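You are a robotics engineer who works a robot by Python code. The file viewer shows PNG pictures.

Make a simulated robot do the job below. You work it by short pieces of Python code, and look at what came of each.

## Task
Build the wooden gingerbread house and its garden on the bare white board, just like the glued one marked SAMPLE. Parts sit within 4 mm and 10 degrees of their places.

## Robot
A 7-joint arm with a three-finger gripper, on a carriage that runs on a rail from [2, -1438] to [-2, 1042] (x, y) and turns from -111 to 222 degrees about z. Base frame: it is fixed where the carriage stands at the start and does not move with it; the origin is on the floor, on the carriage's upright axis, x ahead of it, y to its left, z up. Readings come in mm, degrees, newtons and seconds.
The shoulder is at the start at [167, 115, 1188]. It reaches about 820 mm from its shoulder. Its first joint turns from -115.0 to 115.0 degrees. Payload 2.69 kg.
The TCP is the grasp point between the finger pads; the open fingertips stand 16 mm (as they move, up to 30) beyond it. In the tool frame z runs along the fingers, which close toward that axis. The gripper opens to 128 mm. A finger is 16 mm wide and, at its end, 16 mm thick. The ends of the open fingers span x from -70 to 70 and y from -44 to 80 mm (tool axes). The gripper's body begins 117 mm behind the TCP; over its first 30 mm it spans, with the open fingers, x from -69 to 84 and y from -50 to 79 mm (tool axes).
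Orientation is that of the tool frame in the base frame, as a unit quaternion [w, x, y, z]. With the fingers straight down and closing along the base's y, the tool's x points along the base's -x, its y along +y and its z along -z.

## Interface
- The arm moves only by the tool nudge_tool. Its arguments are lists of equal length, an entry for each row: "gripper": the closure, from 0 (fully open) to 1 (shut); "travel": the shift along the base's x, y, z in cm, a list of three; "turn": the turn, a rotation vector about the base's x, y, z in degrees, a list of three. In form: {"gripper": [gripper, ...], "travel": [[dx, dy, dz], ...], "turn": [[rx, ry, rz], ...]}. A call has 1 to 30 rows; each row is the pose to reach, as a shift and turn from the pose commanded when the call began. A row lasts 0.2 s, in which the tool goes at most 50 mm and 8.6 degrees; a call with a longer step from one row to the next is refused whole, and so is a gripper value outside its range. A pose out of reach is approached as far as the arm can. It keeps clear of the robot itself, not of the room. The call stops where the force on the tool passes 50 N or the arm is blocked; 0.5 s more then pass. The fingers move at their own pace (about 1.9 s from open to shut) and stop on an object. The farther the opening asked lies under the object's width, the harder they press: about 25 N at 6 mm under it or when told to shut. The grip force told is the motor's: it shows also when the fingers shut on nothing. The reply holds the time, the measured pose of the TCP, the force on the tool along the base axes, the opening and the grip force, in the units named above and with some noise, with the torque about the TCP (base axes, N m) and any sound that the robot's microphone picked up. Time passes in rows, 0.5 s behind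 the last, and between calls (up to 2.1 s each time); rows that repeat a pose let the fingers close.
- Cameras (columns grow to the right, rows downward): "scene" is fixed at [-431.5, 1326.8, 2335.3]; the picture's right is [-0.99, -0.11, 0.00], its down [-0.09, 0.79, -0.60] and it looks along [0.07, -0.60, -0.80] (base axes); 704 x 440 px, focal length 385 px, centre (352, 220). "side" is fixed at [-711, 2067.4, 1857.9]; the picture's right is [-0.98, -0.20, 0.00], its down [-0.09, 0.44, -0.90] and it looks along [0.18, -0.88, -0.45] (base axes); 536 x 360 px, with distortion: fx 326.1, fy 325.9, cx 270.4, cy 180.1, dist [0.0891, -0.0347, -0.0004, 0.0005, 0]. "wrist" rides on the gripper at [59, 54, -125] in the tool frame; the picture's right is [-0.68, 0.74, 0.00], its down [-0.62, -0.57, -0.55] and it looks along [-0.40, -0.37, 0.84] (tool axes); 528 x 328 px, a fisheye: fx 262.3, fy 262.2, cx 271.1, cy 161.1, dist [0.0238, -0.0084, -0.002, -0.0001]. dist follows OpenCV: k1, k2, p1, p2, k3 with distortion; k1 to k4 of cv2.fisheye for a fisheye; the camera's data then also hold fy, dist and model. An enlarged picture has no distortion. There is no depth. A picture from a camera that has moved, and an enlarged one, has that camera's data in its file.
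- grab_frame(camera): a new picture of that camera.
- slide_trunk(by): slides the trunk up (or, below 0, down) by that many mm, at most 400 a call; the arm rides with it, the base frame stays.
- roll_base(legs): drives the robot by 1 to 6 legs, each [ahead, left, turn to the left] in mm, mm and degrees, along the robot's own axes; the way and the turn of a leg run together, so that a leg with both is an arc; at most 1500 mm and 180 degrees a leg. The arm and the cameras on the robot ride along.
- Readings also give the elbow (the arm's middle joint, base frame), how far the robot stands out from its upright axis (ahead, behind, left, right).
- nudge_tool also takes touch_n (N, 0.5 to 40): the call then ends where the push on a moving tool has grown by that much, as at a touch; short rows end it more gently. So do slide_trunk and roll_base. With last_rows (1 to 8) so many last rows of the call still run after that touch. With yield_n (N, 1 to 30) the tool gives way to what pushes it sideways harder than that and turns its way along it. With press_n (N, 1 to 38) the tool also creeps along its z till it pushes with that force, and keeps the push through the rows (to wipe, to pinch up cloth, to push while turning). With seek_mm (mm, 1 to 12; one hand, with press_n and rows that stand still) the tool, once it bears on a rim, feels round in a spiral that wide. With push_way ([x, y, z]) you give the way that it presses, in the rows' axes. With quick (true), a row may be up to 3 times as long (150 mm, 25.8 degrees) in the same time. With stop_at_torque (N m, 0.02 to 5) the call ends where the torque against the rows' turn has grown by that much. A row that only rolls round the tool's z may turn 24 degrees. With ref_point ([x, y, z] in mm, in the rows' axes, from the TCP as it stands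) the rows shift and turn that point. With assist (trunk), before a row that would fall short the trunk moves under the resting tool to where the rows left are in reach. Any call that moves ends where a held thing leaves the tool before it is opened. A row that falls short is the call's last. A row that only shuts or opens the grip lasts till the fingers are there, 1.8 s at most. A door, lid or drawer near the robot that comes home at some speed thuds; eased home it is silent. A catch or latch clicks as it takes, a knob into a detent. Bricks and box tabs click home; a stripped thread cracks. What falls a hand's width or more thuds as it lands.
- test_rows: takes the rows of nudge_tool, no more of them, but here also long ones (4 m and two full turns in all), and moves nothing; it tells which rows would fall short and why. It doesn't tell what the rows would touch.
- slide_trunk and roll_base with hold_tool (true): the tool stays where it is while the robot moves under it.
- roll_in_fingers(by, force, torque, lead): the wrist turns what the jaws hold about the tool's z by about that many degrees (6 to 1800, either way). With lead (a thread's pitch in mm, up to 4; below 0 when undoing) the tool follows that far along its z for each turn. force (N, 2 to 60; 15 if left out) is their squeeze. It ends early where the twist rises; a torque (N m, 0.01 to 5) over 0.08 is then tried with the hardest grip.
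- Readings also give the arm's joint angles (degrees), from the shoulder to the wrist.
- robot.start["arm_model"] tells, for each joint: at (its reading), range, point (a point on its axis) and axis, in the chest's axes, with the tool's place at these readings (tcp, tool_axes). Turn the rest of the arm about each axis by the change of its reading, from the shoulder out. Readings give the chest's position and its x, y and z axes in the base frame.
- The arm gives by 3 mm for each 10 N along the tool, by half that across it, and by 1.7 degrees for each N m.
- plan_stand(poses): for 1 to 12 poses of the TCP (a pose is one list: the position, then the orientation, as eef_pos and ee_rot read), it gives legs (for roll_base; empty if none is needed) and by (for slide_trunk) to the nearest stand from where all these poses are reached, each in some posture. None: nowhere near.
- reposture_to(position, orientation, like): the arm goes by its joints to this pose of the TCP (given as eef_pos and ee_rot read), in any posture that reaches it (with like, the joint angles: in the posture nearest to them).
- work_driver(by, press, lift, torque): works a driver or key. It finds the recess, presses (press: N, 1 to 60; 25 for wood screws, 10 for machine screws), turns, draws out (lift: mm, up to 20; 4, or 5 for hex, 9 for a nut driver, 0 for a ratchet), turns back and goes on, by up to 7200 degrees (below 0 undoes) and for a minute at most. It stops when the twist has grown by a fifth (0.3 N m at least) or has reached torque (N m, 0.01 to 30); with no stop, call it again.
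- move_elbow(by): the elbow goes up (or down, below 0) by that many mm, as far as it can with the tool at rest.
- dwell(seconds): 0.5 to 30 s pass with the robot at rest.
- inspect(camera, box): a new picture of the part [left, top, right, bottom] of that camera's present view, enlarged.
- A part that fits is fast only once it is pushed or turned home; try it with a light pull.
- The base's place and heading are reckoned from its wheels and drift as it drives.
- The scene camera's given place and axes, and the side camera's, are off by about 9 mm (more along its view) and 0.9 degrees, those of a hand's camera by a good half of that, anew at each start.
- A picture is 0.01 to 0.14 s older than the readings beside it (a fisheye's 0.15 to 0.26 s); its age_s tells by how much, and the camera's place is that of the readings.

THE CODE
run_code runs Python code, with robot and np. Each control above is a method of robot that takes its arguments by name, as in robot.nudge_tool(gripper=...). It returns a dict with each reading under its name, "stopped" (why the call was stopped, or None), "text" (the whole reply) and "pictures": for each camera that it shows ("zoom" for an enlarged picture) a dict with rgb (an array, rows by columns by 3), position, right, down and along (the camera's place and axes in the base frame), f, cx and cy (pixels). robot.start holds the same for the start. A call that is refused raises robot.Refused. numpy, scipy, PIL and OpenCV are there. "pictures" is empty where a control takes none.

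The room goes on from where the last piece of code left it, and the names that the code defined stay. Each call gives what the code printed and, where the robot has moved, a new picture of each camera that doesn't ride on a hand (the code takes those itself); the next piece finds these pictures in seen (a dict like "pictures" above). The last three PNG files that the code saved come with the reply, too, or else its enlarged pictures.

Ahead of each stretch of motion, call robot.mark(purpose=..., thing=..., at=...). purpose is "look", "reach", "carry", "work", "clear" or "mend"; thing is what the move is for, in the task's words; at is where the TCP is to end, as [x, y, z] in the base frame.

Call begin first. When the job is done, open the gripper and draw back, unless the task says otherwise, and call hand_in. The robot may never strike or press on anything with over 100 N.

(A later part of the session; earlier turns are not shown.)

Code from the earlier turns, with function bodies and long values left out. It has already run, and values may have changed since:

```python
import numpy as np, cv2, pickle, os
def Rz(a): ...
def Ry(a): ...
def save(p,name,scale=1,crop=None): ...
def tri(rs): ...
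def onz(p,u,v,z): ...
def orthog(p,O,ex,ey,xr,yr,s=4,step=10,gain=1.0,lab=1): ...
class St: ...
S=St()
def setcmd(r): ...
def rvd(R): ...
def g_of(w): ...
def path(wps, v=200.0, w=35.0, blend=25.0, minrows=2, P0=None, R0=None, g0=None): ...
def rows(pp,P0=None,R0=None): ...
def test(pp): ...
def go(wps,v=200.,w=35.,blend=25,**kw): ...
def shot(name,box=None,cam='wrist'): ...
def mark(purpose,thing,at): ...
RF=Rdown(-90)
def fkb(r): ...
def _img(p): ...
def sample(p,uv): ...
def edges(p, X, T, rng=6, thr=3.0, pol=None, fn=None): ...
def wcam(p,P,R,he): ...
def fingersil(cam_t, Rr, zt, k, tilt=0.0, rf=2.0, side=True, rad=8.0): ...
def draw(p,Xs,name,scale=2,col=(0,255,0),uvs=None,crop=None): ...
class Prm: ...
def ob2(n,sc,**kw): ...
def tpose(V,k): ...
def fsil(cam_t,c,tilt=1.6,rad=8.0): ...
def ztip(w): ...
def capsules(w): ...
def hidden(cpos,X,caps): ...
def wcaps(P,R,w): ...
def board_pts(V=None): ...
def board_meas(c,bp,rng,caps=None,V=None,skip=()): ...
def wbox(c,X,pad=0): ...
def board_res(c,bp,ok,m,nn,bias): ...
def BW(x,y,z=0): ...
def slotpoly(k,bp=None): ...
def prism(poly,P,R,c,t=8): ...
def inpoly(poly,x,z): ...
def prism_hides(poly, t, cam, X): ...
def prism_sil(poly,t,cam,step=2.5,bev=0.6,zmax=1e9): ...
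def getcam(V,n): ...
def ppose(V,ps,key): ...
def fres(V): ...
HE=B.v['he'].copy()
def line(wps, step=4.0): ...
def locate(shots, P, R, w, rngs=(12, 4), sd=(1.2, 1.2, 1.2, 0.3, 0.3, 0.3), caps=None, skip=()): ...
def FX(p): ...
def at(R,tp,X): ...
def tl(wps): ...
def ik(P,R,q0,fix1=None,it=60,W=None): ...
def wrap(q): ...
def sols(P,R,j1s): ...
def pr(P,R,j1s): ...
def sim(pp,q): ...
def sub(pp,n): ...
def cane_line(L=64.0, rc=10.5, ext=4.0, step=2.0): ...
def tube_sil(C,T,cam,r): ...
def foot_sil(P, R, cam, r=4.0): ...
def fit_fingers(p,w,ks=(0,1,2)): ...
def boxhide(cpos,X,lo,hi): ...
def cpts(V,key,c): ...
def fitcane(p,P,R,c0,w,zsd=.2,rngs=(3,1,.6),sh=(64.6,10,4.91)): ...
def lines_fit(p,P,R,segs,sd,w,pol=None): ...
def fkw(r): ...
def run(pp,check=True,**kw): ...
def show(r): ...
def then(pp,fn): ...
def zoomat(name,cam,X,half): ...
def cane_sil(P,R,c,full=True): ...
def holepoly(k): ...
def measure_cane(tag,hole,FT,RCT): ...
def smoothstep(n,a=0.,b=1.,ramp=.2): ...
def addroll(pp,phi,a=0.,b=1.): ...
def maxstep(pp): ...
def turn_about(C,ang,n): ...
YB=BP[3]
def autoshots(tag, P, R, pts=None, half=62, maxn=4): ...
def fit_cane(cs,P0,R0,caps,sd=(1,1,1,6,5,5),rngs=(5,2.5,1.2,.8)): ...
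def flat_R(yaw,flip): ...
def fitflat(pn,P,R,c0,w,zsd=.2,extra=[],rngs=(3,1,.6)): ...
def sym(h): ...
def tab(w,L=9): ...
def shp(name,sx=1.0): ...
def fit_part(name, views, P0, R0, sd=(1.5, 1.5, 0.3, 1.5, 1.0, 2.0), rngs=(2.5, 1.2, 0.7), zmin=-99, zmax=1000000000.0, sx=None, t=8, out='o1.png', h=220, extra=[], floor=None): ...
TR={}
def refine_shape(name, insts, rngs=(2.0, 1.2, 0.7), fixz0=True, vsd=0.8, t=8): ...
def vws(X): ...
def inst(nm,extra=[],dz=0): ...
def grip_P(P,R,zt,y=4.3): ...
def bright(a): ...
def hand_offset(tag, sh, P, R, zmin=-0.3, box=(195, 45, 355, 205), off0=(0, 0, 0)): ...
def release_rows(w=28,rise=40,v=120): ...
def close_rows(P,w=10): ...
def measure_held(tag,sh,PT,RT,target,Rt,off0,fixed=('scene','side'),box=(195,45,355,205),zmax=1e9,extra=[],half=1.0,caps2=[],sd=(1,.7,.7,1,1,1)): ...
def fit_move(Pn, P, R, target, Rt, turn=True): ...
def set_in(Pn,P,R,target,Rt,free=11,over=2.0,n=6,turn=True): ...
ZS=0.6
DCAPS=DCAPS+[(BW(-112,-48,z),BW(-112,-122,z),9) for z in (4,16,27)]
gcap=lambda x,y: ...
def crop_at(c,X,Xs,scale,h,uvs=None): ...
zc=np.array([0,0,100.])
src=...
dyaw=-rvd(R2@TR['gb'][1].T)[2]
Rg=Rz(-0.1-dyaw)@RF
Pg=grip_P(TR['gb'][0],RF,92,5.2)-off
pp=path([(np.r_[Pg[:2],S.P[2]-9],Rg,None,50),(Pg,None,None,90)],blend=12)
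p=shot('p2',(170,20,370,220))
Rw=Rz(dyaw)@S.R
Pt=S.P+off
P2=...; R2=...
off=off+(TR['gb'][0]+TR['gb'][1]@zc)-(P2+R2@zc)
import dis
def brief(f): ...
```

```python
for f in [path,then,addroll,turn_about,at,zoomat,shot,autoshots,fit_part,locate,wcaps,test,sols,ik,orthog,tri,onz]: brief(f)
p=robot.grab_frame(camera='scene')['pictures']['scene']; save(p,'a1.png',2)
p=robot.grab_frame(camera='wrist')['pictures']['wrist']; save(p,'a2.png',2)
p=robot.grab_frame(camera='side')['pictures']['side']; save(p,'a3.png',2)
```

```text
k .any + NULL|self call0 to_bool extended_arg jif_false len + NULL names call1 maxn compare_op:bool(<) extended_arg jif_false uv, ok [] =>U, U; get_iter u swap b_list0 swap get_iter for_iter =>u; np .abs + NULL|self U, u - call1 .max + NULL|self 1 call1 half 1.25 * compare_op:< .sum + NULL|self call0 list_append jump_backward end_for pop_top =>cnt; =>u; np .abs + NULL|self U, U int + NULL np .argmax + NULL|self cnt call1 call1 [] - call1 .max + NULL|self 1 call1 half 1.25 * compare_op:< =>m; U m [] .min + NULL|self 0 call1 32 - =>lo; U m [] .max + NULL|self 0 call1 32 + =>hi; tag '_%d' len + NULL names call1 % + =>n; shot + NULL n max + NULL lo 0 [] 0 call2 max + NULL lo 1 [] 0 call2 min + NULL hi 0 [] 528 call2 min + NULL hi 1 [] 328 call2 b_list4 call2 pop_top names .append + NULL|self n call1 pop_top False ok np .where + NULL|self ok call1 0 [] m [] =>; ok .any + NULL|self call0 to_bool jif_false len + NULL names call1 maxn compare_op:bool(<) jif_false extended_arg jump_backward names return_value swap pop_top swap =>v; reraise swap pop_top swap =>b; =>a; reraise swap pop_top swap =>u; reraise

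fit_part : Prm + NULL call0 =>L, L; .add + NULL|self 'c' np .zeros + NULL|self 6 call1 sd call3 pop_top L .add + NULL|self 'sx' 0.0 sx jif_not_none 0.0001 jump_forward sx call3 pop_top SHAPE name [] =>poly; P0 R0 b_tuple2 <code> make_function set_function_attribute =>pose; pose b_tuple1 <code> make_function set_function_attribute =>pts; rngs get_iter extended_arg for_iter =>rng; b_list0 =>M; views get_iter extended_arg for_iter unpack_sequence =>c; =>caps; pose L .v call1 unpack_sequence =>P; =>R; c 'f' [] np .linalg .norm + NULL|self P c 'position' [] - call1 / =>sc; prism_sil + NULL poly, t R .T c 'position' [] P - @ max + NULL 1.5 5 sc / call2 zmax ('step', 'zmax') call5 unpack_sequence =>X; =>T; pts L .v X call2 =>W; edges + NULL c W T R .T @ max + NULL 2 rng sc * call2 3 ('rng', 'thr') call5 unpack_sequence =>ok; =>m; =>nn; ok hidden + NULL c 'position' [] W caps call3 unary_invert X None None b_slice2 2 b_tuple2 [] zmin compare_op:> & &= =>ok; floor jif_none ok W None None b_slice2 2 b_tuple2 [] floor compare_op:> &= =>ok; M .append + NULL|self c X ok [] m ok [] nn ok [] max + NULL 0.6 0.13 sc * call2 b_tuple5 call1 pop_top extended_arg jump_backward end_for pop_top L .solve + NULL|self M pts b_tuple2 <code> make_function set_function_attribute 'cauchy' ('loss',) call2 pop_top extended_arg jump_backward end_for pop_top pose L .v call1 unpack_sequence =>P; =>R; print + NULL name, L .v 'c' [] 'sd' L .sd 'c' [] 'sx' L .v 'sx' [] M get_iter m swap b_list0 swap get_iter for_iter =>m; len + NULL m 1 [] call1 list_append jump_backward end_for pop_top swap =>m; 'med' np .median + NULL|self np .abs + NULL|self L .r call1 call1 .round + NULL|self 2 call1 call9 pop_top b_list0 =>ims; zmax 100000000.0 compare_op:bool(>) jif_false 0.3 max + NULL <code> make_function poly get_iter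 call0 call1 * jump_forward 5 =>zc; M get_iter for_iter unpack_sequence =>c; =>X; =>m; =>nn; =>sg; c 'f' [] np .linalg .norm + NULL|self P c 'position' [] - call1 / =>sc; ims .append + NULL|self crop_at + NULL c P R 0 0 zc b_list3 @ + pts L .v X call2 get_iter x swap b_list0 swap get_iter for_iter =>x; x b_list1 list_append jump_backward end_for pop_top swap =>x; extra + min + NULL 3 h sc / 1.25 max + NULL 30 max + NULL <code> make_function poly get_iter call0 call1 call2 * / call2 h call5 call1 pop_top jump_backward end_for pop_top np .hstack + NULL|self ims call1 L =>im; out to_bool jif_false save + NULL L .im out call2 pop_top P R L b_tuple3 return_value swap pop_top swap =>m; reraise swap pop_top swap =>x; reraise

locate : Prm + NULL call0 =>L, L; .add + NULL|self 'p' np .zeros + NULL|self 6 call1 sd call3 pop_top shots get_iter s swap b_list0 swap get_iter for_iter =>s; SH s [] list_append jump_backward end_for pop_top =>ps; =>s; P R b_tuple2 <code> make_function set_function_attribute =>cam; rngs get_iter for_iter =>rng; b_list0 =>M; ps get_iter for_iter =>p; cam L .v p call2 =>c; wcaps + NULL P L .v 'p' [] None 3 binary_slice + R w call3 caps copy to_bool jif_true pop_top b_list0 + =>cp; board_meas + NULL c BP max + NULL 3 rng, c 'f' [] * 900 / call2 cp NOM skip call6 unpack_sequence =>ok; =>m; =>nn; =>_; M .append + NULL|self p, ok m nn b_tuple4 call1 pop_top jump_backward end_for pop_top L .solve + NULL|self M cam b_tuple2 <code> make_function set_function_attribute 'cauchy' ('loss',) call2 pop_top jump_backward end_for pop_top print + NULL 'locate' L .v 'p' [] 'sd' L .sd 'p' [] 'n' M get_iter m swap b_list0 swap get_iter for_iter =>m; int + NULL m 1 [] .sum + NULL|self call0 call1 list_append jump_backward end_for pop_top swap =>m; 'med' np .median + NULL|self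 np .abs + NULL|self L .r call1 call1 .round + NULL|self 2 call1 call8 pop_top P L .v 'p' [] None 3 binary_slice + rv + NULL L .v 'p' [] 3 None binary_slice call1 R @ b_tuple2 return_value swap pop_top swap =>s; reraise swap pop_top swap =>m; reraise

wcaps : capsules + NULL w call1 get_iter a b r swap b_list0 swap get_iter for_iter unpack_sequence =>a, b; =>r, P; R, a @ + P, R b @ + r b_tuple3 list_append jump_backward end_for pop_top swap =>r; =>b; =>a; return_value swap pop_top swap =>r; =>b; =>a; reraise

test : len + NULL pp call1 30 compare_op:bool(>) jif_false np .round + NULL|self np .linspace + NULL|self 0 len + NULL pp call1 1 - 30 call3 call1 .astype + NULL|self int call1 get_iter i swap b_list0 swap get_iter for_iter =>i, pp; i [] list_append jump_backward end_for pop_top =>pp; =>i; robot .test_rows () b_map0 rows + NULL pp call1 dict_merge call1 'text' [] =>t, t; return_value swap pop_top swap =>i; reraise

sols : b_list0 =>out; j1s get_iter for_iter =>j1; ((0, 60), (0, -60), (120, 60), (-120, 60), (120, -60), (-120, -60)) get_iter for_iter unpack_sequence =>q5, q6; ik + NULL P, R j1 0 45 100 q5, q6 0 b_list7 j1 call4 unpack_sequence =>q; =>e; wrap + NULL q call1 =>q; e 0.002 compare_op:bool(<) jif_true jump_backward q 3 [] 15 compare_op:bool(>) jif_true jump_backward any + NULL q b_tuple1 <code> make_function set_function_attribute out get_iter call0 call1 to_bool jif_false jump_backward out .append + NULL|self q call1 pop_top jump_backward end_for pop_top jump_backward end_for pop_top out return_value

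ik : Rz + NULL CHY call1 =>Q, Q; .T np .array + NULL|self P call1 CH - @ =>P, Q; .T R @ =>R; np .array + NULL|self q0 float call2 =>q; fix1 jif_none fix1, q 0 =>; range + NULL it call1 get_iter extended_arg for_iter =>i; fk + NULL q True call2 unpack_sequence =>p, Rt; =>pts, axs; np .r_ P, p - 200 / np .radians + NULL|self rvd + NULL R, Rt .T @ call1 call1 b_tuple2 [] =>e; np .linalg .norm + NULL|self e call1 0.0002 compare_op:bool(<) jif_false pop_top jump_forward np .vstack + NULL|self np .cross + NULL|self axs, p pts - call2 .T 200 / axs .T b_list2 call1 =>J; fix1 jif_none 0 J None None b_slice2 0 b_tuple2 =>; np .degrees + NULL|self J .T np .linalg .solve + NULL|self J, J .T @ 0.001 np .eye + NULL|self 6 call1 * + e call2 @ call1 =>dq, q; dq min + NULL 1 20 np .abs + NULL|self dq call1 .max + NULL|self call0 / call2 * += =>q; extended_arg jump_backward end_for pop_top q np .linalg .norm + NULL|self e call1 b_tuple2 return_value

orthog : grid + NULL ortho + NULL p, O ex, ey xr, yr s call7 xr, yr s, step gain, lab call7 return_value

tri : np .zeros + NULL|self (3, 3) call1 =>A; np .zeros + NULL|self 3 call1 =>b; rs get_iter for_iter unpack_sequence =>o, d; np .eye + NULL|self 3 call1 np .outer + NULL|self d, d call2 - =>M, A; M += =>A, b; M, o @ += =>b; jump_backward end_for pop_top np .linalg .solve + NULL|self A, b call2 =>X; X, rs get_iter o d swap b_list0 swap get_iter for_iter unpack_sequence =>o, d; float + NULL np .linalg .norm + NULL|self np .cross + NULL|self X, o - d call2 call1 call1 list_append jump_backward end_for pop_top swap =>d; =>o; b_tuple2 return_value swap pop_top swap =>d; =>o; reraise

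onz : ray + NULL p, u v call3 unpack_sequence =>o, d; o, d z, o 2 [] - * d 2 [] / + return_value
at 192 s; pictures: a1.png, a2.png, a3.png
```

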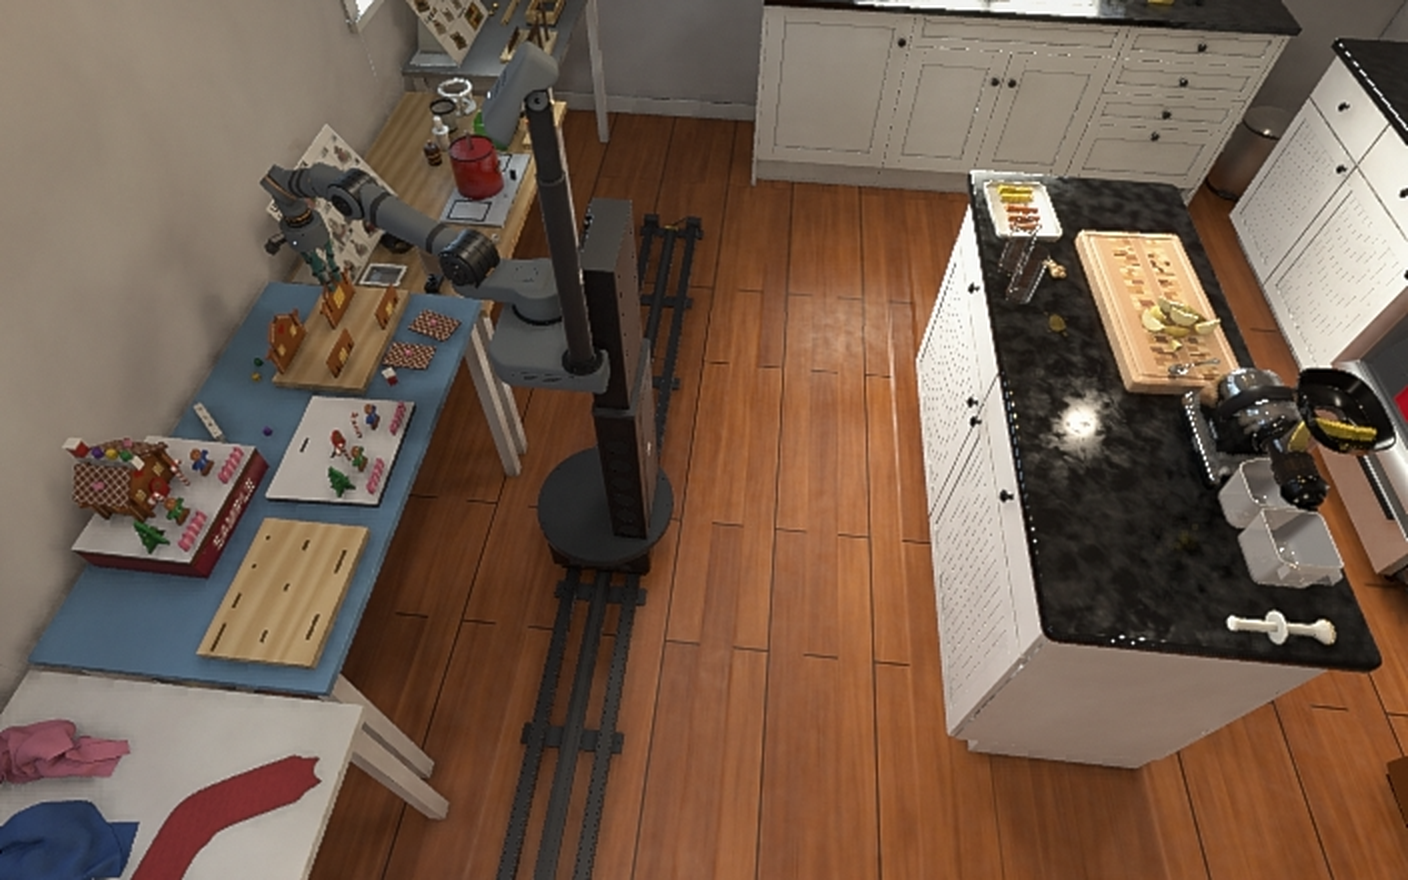

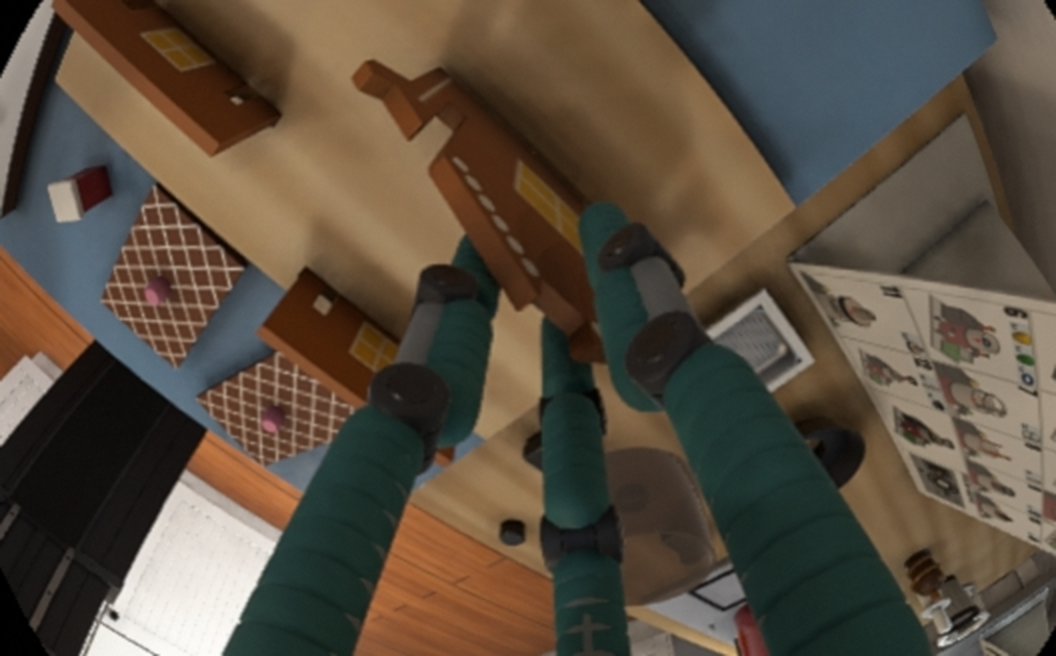

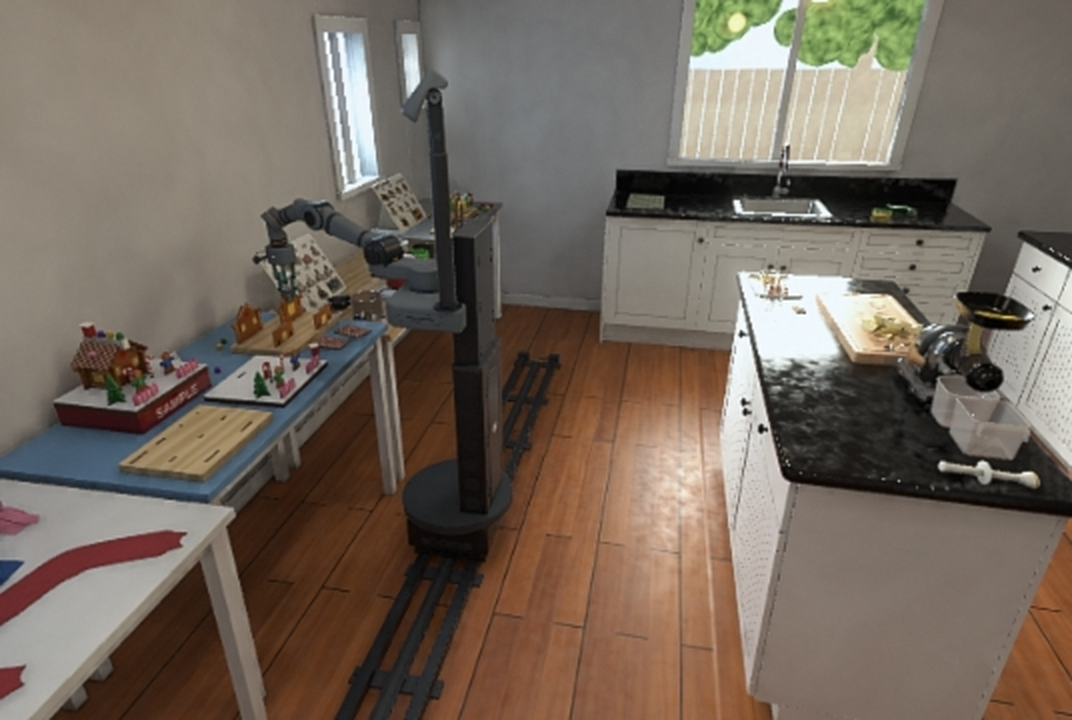

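```python
brief(path);brief(at);brief(zoomat)
Rg=Rz(-0.24)@RF
Pg=grip_P(TR['gb'][0],RF,92)-off
print(Pg,Pg-S.P)
PT=RF.T@(TR['gb'][0]-(Pg+off)); RT=RF.T@Rz(90)
print(PT)
target=BW(95,0,ZS); Rt=Rz(YB+90)
Rh=Rz(YB-0.24)@RF
Ph=target+[0,0,17]-(Rz(YB)@RF)@PT-off
print(Ph)
mark('reach','back gable',Pg)
r=run([(Pg,Rg,g_of(20)),(Pg,Rg,g_of(10)),(Pg,Rg,g_of(10))])
assert 13<r['width']<19.5
mark('carry','back gable',Ph-[0,0,17])
wps=[(Pg+[0,0,22],Rg,None,60),(Pg+[0,10,90],Rg,None,160),(np.array([Ph[0],Ph[1]-40,Pg[2]+92]),Rh,None,220),(Ph+[0,0,25],Rh,None,130),(Ph,Rh,None,70)]
pp=path(wps,blend=25)
print(len(pp),maxstep(pp),test(pp))
for a in pp: print(a[0])
```

```text
path : 0 ('gaussian_filter1d',) import_name import_from =>gaussian_filter1d; pop_top P0 jif_not_none S .P jump_forward P0 b_list1 =>P, R0; jif_not_none S .R jump_forward R0 b_list1 =>R, g0; jif_not_none S .g jump_forward g0 b_list1 =>Gs; wps get_iter for_iter =>a; P .append + NULL|self a 0 [] jif_none np .array + NULL|self a 0 [] float call2 jump_forward P -1 [] call1 pop_top R .append + NULL|self len + NULL a call1 1 compare_op:bool(>) jif_false a 1 [] jif_none a 1 [] jump_forward R -1 [] call1 pop_top Gs .append + NULL|self len + NULL a call1 2 compare_op:bool(>) jif_false a 2 [] jif_none a 2 [] jump_forward Gs -1 [] call1 pop_top jump_backward end_for pop_top b_list0 =>pts; range + NULL len + NULL P call1 1 - call1 get_iter extended_arg for_iter =>i; rvd + NULL R, i 1 + [] R, i [] .T @ call1 =>d; len + NULL wps, i [] call1 3 compare_op:bool(>) jif_false wps, i [] 3 [] jump_forward v =>vi; max + NULL np .linalg .norm + NULL|self P, i 1 + [] P, i [] - call1 vi / np .linalg .norm + NULL|self d call1 w / abs + NULL Gs, i 1 + [] Gs, i [] - call1 1.9 * 0.02 call4 =>T; max + NULL 2 int + NULL T 0.01 / call1 call2 =>n;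 range + NULL n call1 get_iter for_iter =>k; k n / =>f; pts .append + NULL|self np .r_ P, i [] f P, i 1 + [] P, i [] - * + Rot .from_matrix + NULL|self rv + NULL d f * call1 R, i [] @ call1 .as_quat + NULL|self call0 Gs, i [] f Gs, i 1 + [] Gs, i [] - * + b_tuple3 [] call1 pop_top jump_backward end_for pop_top extended_arg jump_backward end_for pop_top pts .append + NULL|self np .r_ P -1 [] Rot .from_matrix + NULL|self R -1 [] call1 .as_quat + NULL|self call0 Gs -1 [] b_tuple3 [] call1 pop_top np .array + NULL|self pts call1 =>pts; range + NULL 1 len + NULL pts call1 call2 get_iter for_iter =>i; pts, i 3 7 b_slice2 b_tuple2 [] pts, i 1 - 3 7 b_slice2 b_tuple2 [] @ 0 compare_op:bool(<) jif_true jump_backward pts, i 3 7 b_slice2 b_tuple2 copy copy [] -1 *= swap swap =>; jump_backward end_for pop_top int + NULL blend call1 =>m; np .r_ np .repeat + NULL|self pts None 1 binary_slice m 0 call3 pts np .repeat + NULL|self pts -1 None binary_slice m 0 call3 b_tuple3 [] =>pad; np .hanning + NULL|self 2 m * 1 + call1 =>k; k k .sum + NULL|self call0 /= =>k; np .stack + NULL|self range + NULL 8 call1 get_iter j swap b_list0 swap get_iter for_iter =>j; np .convolve + NULL|self np .r_ np .repeat + NULL|self pad None 1 b_slice2 j b_tuple2 [] m call2 pad None None b_slice2 j b_tuple2 [] np .repeat + NULL|self pad -1 None b_slice2 j b_tuple2 [] m call2 b_tuple3 [] k 'valid' call3 list_append jump_backward end_for pop_top swap =>j; 1 call2 =>sm; int + NULL m 0.4 * call1 =>a; sm a len + NULL sm call1 a - binary_slice =>sm; pts -1 [] sm -1 =>; max + NULL minrows int + NULL np .ceil + NULL|self len + NULL sm call1 1 - 20 / call1 call1 call2 =>n; np .round + NULL|self np .linspace + NULL|self 0 len + NULL sm call1 1 - n 1 + call3 call1 .astype + NULL|self int call1 1 None binary_slice =>idx; idx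 get_iter i swap b_list0 swap get_iter for_iter =>i; sm i None 3 b_slice2 b_tuple2 [] Rot .from_quat + NULL|self sm i 3 7 b_slice2 b_tuple2 [] call1 .as_matrix + NULL|self call0 float + NULL np .clip + NULL|self sm i 7 b_tuple2 [] 0 1 call3 call1 b_tuple3 list_append jump_backward end_for pop_top swap =>i; return_value swap pop_top swap =>j; reraise swap pop_top swap =>i; reraise

at : np .array + NULL|self X float call2 R np .array + NULL|self tp float call2 @ - return_value

zoomat : corr + NULL robot .start 'pictures' [] cam [] B .v cam [] call2 =>base; cam 'side' compare_op:bool(==) jif_false np .array + NULL|self X call1 base 'position' [] - camR + NULL base call1 @ =>c, c; None 2 binary_slice c 2 [] / unpack_sequence =>x, y; x, x * y, y * + =>r2, base; 'dist' [] =>k; 1 k 0 [] r2 * + k 1 [] r2 * r2 * + =>d, base; 'cx' [] base 'f' [] x * d * + base 'cy' [] base 'f' [] y * d * + =>v, u; 1.5 =>a; jump_forward proj + NULL base, X call2 0 [] unpack_sequence =>u, v; 1.6 =>a; shot + NULL name, u half, a * - v, half - u, half a * + v, half + b_list4 cam call3 =>p; _img + NULL p call1 pop_top FX + NULL p call1 return_value

[ 695.81 -110.08  967.71] [-2.19 -0.01  1.27]
[ -0.    4.3 120.3]
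[623.6  340.02 979.18]
t 193.6 P [ 696.4 -110.6  969. ] fk-cmd [0.4  1.03 0.43] [-0.03 -0.12 -0.18] F [0.3, -0.1, 0.1] T [0.01, 0.01, 0.0] w 16.0 gf 16.0 q [1.7, 17.0, 64.7, 45.7, -23.6, 82.3, 48.3]
   >> mean force: [0.22, 0.04, 0.23]
19 (np.float64(44.2), np.float64(0.2)) every row is in reach
[ 695.81 -110.08  971.8 ]
[ 695.81 -109.97  983.44]
[ 695.81 -107.76 1005.04]
[ 695.71 -102.69 1036.25]
[ 692.6   -82.61 1055.91]
[ 685.21  -41.37 1058.  ]
[ 677.36    2.12 1058.22]
[ 669.52   45.61 1058.43]
[ 661.67   89.1  1058.65]
[ 654.21  130.41 1058.86]
[ 646.36  173.9  1059.08]
[ 638.52  217.39 1059.29]
[ 630.68  260.83 1059.48]
[ 624.7   297.63 1054.56]
[ 623.6   316.94 1036.21]
[ 623.6   331.87 1015.07]
[623.6  339.56 997.25]
[623.6  340.02 983.97]
[623.6  340.02 979.18]
at 194 s; pictures: scene, side
```

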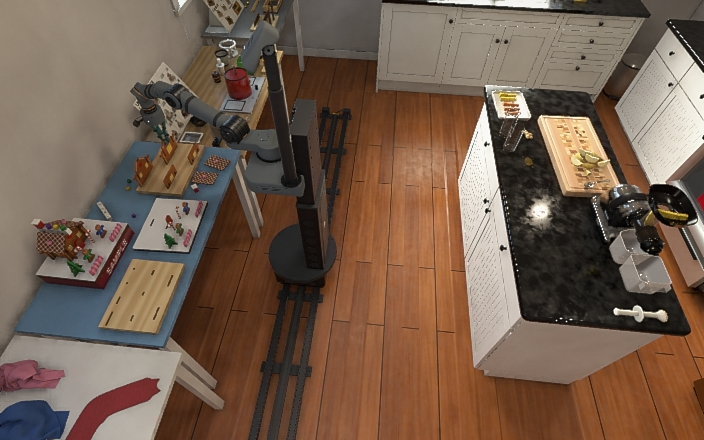

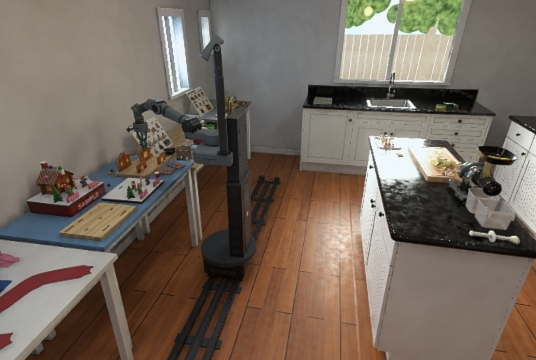

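```python
r=run(pp)
Pn,Rn,P,R=measure_held('gb1','gb',PT,RT,target,Rt,off,half=1.6)
```

```text
t 197.9 P [622.9 339.1 981.5] fk-cmd [-0.84  0.49  0.08] [ 0.1  -0.15 -0.31] F [-0.4, -0.5, -1.1] T [-0.03, 0.01, 0.01] w 15.7 gf 16.1 q [-34.9, 11.0, 54.8, 64.4, -19.7, 71.3, 92.9]
locate [-0.46  1.67  2.81  0.13 -0.01  0.05] sd [0.18 0.31 0.17 0.09 0.08 0.04] n [36, 7, 3, 29] med 0.19
gb [ 0.49  0.09 -0.85  0.33 -0.22 -0.43] sd [0.04 0.02 0.04 0.02 0.03 0.02] sx [-0.] [164, 206, 134] med 0.57
offset [-3.09 -2.    0.36] to go [  0.55  -2.42 -18.96] turn [-0.34 -0.32  0.62] in hand [  0.49   4.21 121.15]
at 198 s; pictures: scene, side, o1.png
```

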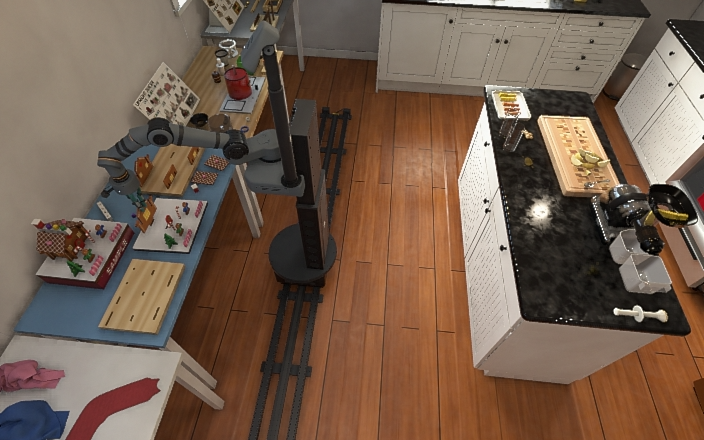

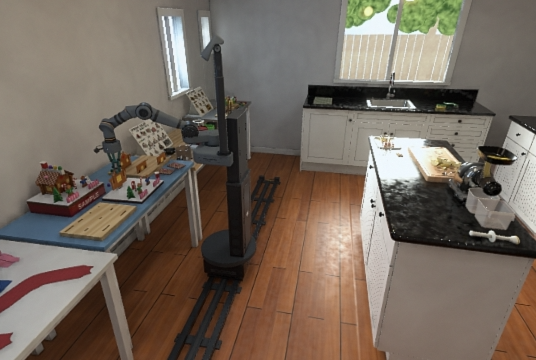

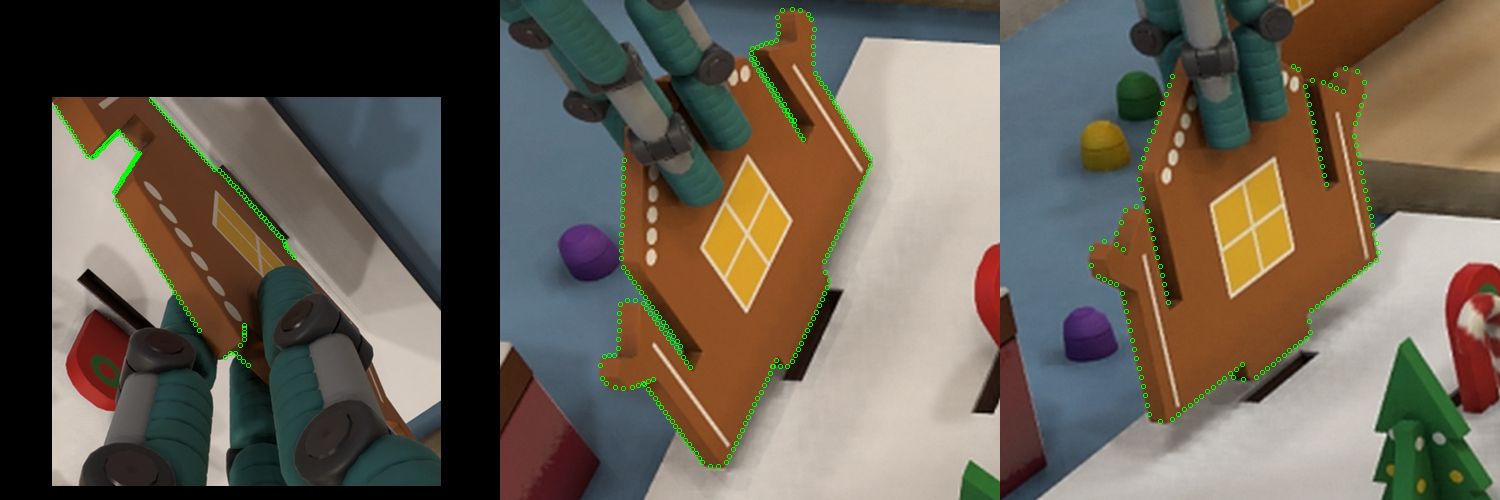

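```python
r=set_in(Pn,P,R,target,Rt,turn=True,n=5)
ps=[zoomat('gb2'+c,c,BW(95,0,25),22 if c=='scene' else 16) for c in ('scene','side')]
Pf,Rf,L=fit_part('gb',[(c,wcaps(S.P+Pn-Ph,S.R,16)+DCAPS) for c in ps],target,Rt,sd=(1,1,2,1,1,1),zmin=0.5,h=300)
print(Pf-target)
```

```text
cmd now [623.47 338.27 960.82] short of the end by [ 0.    0.   -2.62]
t 200.5 P [623.2 338.4 961.6] fk-cmd [-1.02  0.92  0.  ] [ 0.24 -0.18 -0.13] F [0.4, -1.2, 0.5] T [-0.02, -0.02, 0.01] w 15.7 gf 16.5 q [-35.4, 11.6, 56.2, 66.2, -18.7, 67.1, 93.6]
   >> stopped in row 9: the force on the tool changed by as much as was asked; the commanded pose now lies on the row's line, as far along as the tool got
end above the aim by 0.62
gb [ 0.57 -0.17  0.08 -0.11  0.08  0.07] sd [0.15 0.14 0.14 0.06 0.05 0.03] sx [0.] [138, 111] med 0.23
[0.15 0.58 0.08]
at 200 s; pictures: scene, side, o1.png
```

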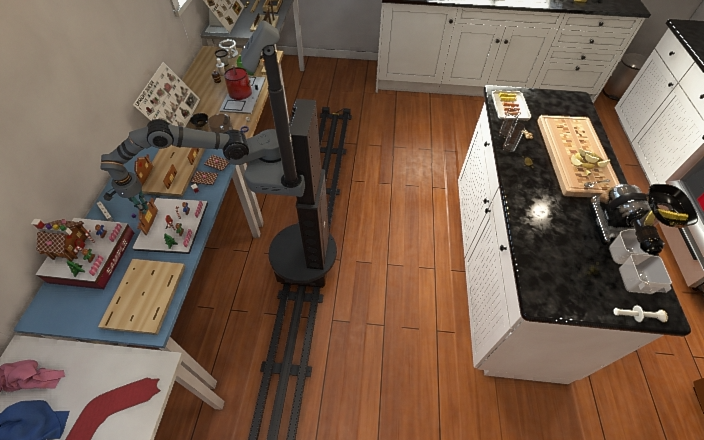

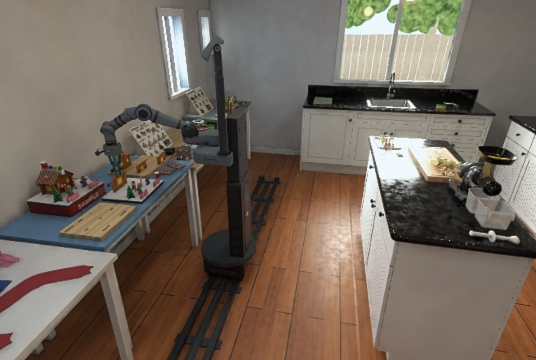

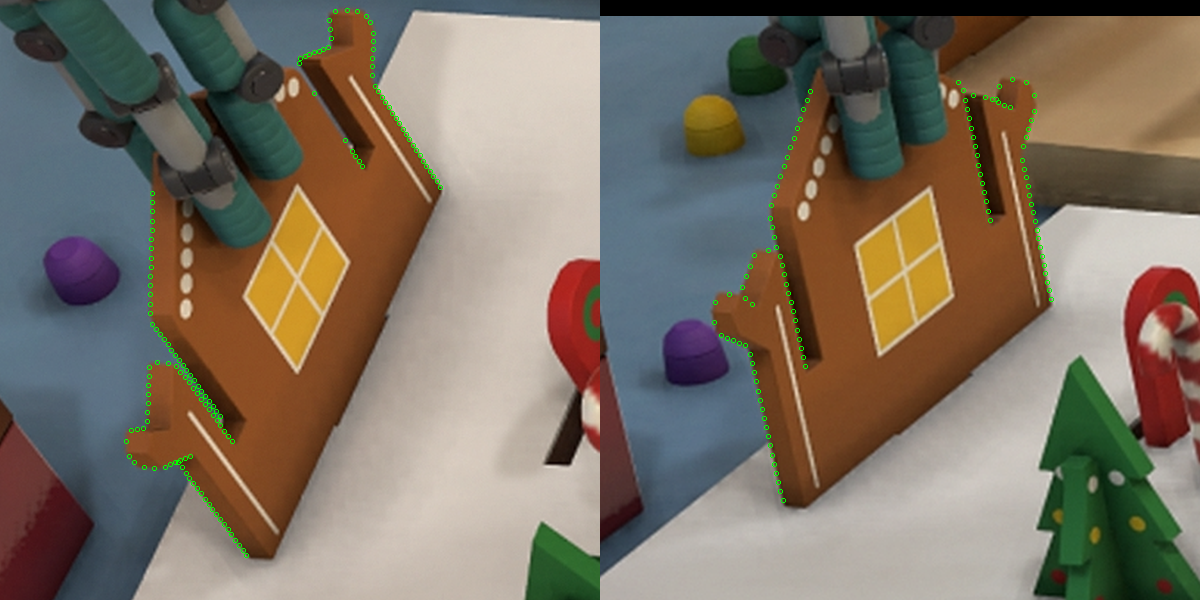

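```python
off=np.array([-2.8,-3.2,-2.0])
Ra=Ry(-5)@Rz(-0.24)@RF
Pa=at(Ra,[0,6.4,10.3],TR['gf'][0]+[0,0,110])-off
print(Pa,Ra[:,2])
rel=release_rows(30,50)
P1=rel[-1][0]
# one flowing path: release, rise, over, down
P0=S.P.copy()
wps=[(P0+[0,0,62],None,g_of(30),130),(np.array([Pa[0]-25,Pa[1]+45,1035]),Ra,g_of(36),220),(Pa+[-3,0,50],Ra,None,150),(Pa,Ra,None,90)]
pp=[(P0,S.R,g_of(30))]+path(wps,g0=g_of(30),blend=20)
print(len(pp),maxstep(pp),test(pp))
for a in pp: print(a[0],round(a[2],2))
```

```text
[762.54  60.31 967.4 ] [ 0.09  0.   -1.  ]
15 (np.float64(44.0), np.float64(0.9)) every row is in reach
[623.47 338.27 960.82] 0.77
[623.47 338.27 971.99] 0.77
[623.47 338.27 997.76] 0.77
[ 626.85  331.37 1019.89] 0.76
[ 643.77  296.81 1024.99] 0.76
[ 663.11  257.32 1027.05] 0.75
[ 682.44  217.84 1029.12] 0.74
[ 701.77  178.35 1031.18] 0.73
[ 720.14  140.84 1033.14] 0.73
[ 738.1   104.16 1032.74] 0.72
[ 751.34   77.1  1023.91] 0.72
[ 759.56   61.12 1010.78] 0.72
[761.01  60.31 992.85] 0.72
[762.08  60.31 975.1 ] 0.72
[762.54  60.31 967.4 ] 0.72
at 200 s; pictures: scene, side
```

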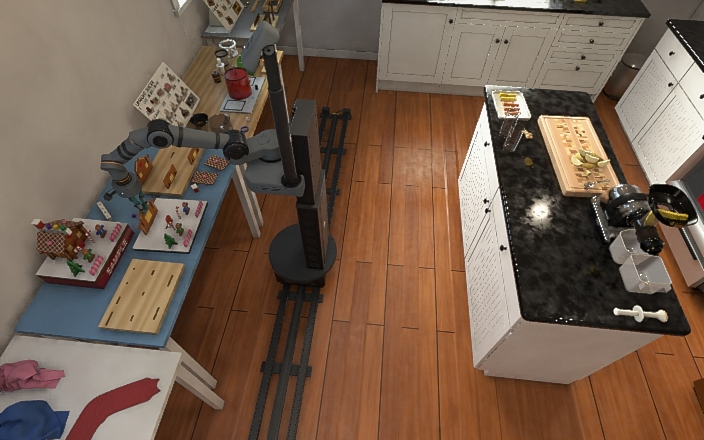

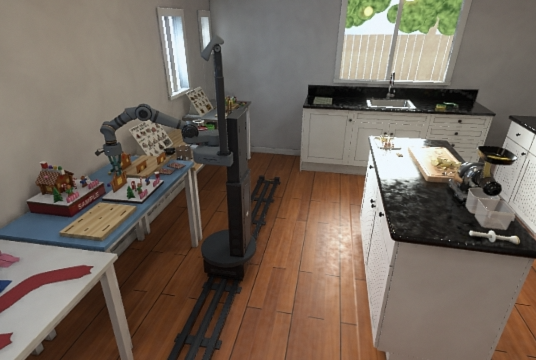

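```python
Ph0=Pa+[-3,0,46]
wps=[(P0+[0,0,62],None,g_of(30),130),(np.array([Pa[0]-25,Pa[1]+45,1035]),Ra,g_of(36),220),(Ph0,Ra,None,130)]
pp=[(P0,S.R,g_of(30))]+path(wps,g0=g_of(30),blend=20)
mark('clear','back gable',P0+[0,0,60])
r=run(pp[:4])
mark('reach','front gable',Pa)
r=run(pp[4:])
off=hand_offset('gf0','gf',*TR['gf'],zmin=3,off0=off)
```

```text
t 202.7 P [ 626.3  332.3 1017.4] fk-cmd [-0.91 -0.16 -0.68] [-0.28 -0.18  0.01] F [-0.8, -0.2, -0.4] T [0.01, -0.01, -0.02] w 29.5 gf 0.1 q [-33.6, 9.7, 51.1, 62.4, -23.0, 78.2, 90.0]
t 205.0 P [ 758.9   59.  1012. ] fk-cmd [ 0.12 -0.15 -3.77] [ 0.08 -0.12  0.22] F [0.3, 0.5, 0.0] T [0.01, -0.01, 0.04] w 35.5 gf 0.1 q [-1.3, 1.5, 72.6, 18.5, -31.1, 100.9, 58.8]
gf [ 0.28 -0.21 -0.23 -0.09 -0.33 -0.53] sd [0.1  0.21 0.34 0.1  0.09 0.07] sx [-0.] [109] med 0.2
hand offset [-2.98 -3.36 -1.77]
at 205 s; pictures: scene, side, o1.png
```

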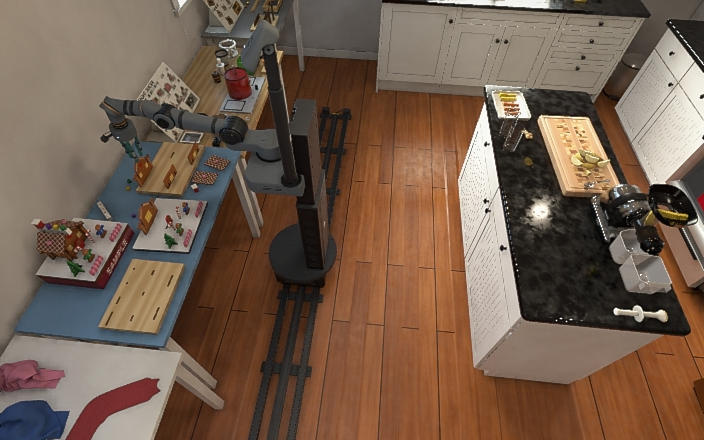

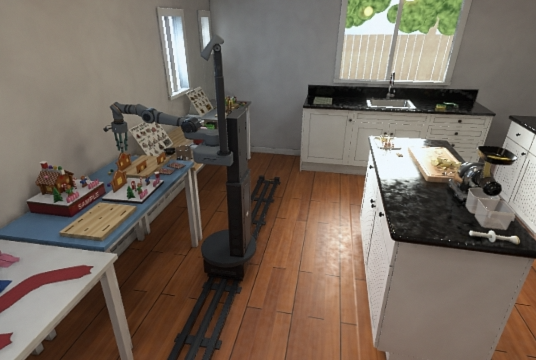

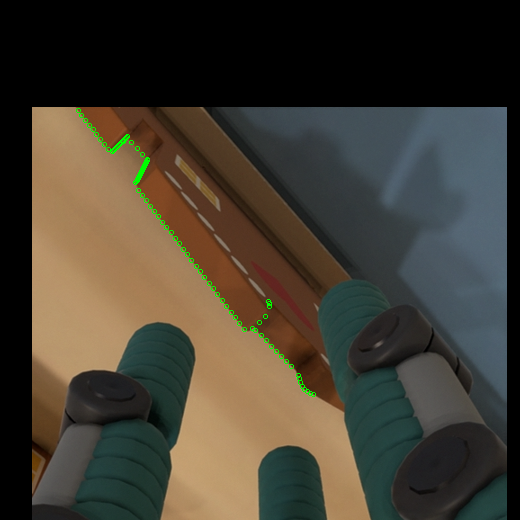

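```python
Ra=Ry(-5)@Rz(-0.45)@RF
Pa=at(Ra,[0,6.4,10.3],TR['gf'][0]+[0,0,110])-off
Rg=Ry(-4)@Rz(-0.45)@RF
Pp=TR['gf'][0]+[-4,0,0]+Ry(-4)@[4,0,0]
PT=np.array([0,4.3,120.3]); RT=RF.T@Rz(90)
Pg=Pp-(Ry(-4)@RF)@PT-off
print(Pa,Pg)
pp=path([(Pa,Ra,None,70)],blend=15)
Pm=Pa+(Pg-Pa)*0.45
pp+=[(Pm,Ra,g_of(27)),(Pg,Rg,g_of(19)),(Pg,Rg,g_of(10)),(Pg,Rg,g_of(10))]
mark('reach','front gable',Pg)
r=run(pp)
p=shot('gf1',(195,45,355,205))
ps=[zoomat('gf1'+c,c,TR['gf'][0]+[0,0,50],22 if c=='scene' else 16) for c in ('scene','side')]
Pf,Rf,L=fit_part('gf',[(c,wcaps(S.P+off,S.R,16)+DCAPS) for c in ps],Pp,Ry(-4)@Rz(90),sd=(1,1,2,2,2,1),zmin=0.5,h=300)
```

```text
[762.72  60.49 967.17] [757.3   60.44 967.45]
t 207.7 P [756.8  59.7 966.7] fk-cmd [-0.27  0.2  -2.78] [ 0.02 -0.14 -0.17] F [-0.1, 0.0, 0.3] T [0.02, 0.0, -0.03] w 16.2 gf 16.7 q [-5.3, 6.6, 73.8, 26.7, -26.4, 89.8, 63.0]
   >> mean force: [-0.12, -0.13, 0.2]
gf [-0.7   0.28  0.11  0.21  0.1  -0.76] sd [0.22 0.19 0.19 0.08 0.06 0.03] sx [0.] [126, 98] med 0.31
at 208 s; pictures: scene, side, o1.png
```

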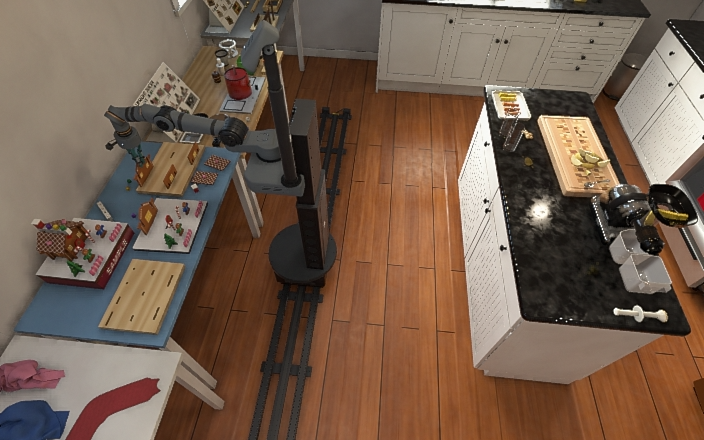

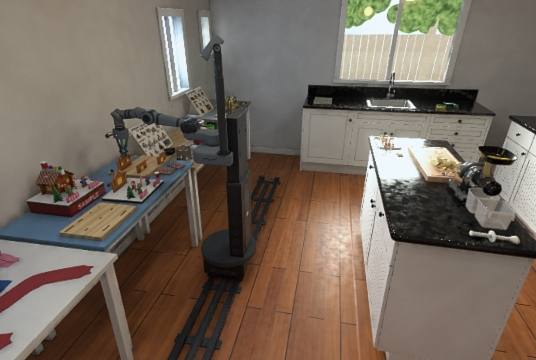

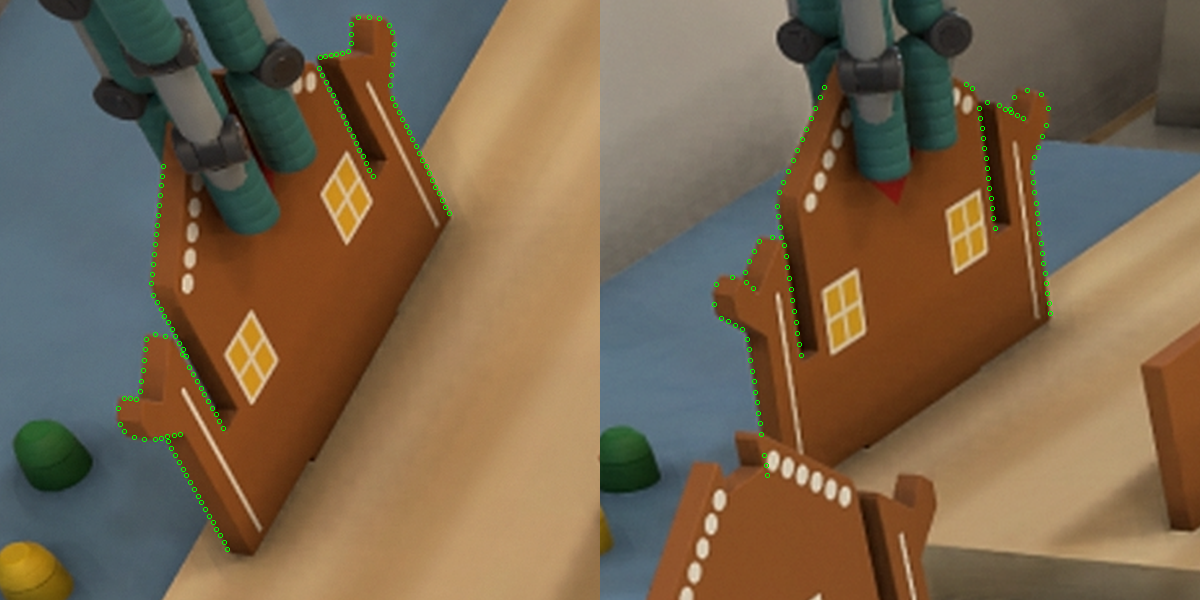

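```python
target=BW(15,0,ZS); Rt=Rz(YB+90)
off2=np.array([-3.0,-2.2,0.0])
Rh=Rz(YB+0.1)@RF
Ph=target+[1.0,0,17]-(Rz(YB)@RF)@PT-off2
u=-Rg[:,2]
wps=[(Pg+22*u,Rg,None,60),(Pg+[-18,5,90],Rg,None,160),(np.array([590,135,1058]),Rz(1)@RF,None,220),(np.array([Ph[0]+8,Ph[1]-35,1056]),Rh,None,220),(Ph+[4,0,45],Rh,None,130),(Ph,Rh,None,80)]
pp=path(wps,blend=25)
print(len(pp),maxstep(pp),test(pp))
for a in pp: print(a[0])
mark('carry','front gable',Ph-[1,0,17])
r=run(pp)
GB=[(BW(95,-70,z),BW(95,70,z),8) for z in range(5,90,12)]+[(BW(95,-(128-z)*1.2-8,z),BW(95,(128-z)*1.2+8,z),8) for z in range(80,128,10)]+[(BW(95,-84,74),BW(95,84,74),10)]
Pn,Rn,P,R=measure_held('gf2','gf',PT,RT,target,Rt,off2,half=1.6,caps2=GB)
```

```text
18 (np.float64(44.1), np.float64(1.1)) every row is in reach
[757.02  60.44 971.54]
[756.16  60.48 982.42]
[ 752.38   61.48 1002.98]
[ 745.29   63.65 1032.  ]
[ 727.91   70.88 1054.28]
[ 690.88   88.   1057.63]
[ 652.55  105.86 1057.77]
[ 612.89  125.21 1057.9 ]
[ 587.61  153.37 1057.76]
[ 576.55  195.28 1057.27]
[ 566.95  238.34 1056.75]
[ 558.04  278.53 1055.73]
[ 552.16  309.52 1046.21]
[ 549.82  328.05 1028.35]
[ 548.18  335.45 1012.13]
[546.74 335.77 996.01]
[545.5  335.77 982.12]
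[545.02 335.77 976.73]
t 211.6 P [544.3 335.6 976.2] fk-cmd [-1.1   0.34 -0.86] [-0.14 -0.22 -0.09] F [0.1, 0.4, 0.0] T [-0.02, 0.01, -0.02] w 15.6 gf 17.0 q [-46.1, 22.2, 42.4, 92.0, -14.3, 53.0, 98.3]
locate [ 0.07  0.73  3.24 -0.08 -0.11  0.25] sd [0.31 0.76 0.23 0.21 0.11 0.06] n [8, 4, 0, 2, 5] med 0.15
gf [-0.7   0.6  -2.47  0.04 -0.09 -0.45] sd [0.05 0.02 0.05 0.02 0.04 0.02] sx [0.] [157, 158, 97] med 0.48
offset [-2.93 -1.47  3.24] to go [ -0.74   0.14 -17.78] turn [-0.    0.06  0.11] in hand [ -0.7    3.7  122.77]
at 212 s; pictures: scene, side, o1.png
```

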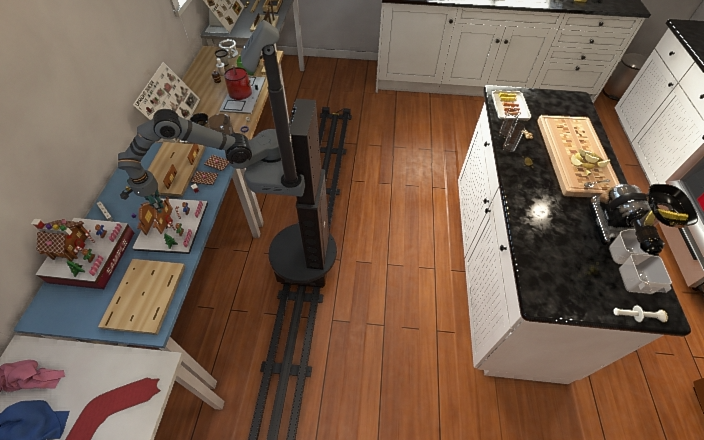

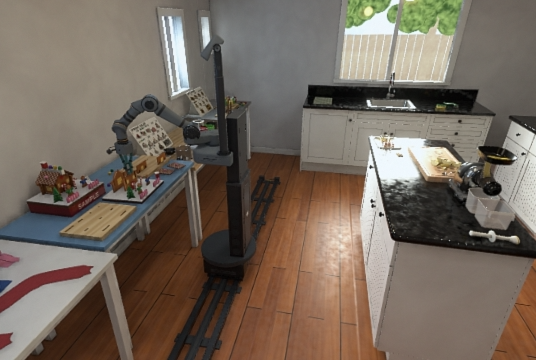

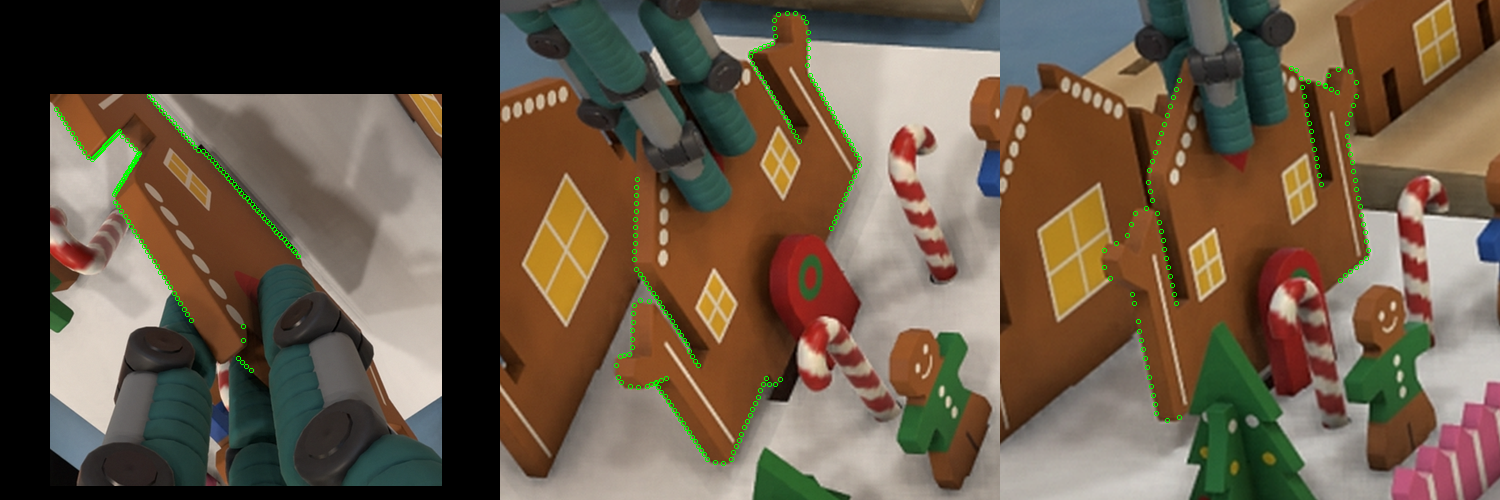

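```python
cf=wcaps(Pn,Rn,16)+DCAPS
ps=[zoomat('gf3'+c,c,BW(15,0,65),22 if c=='scene' else 16) for c in ('scene','side')]
Pf,Rf,L=fit_part('gf',[(c,cf) for c in ps],P,R,sd=(1,1,2,0.5,0.5,1),h=300)
print(target-Pf,rvd(Rt@Rf.T))
```

```text
gf [ 0.5   0.46  0.29  0.15  0.27 -0.06] sd [0.13 0.1  0.13 0.04 0.04 0.02] sx [0.] [186, 123] med 0.29
[ -0.26  -0.35 -18.07] [ 0.27 -0.07  0.17]
at 212 s; pictures: o1.png
```

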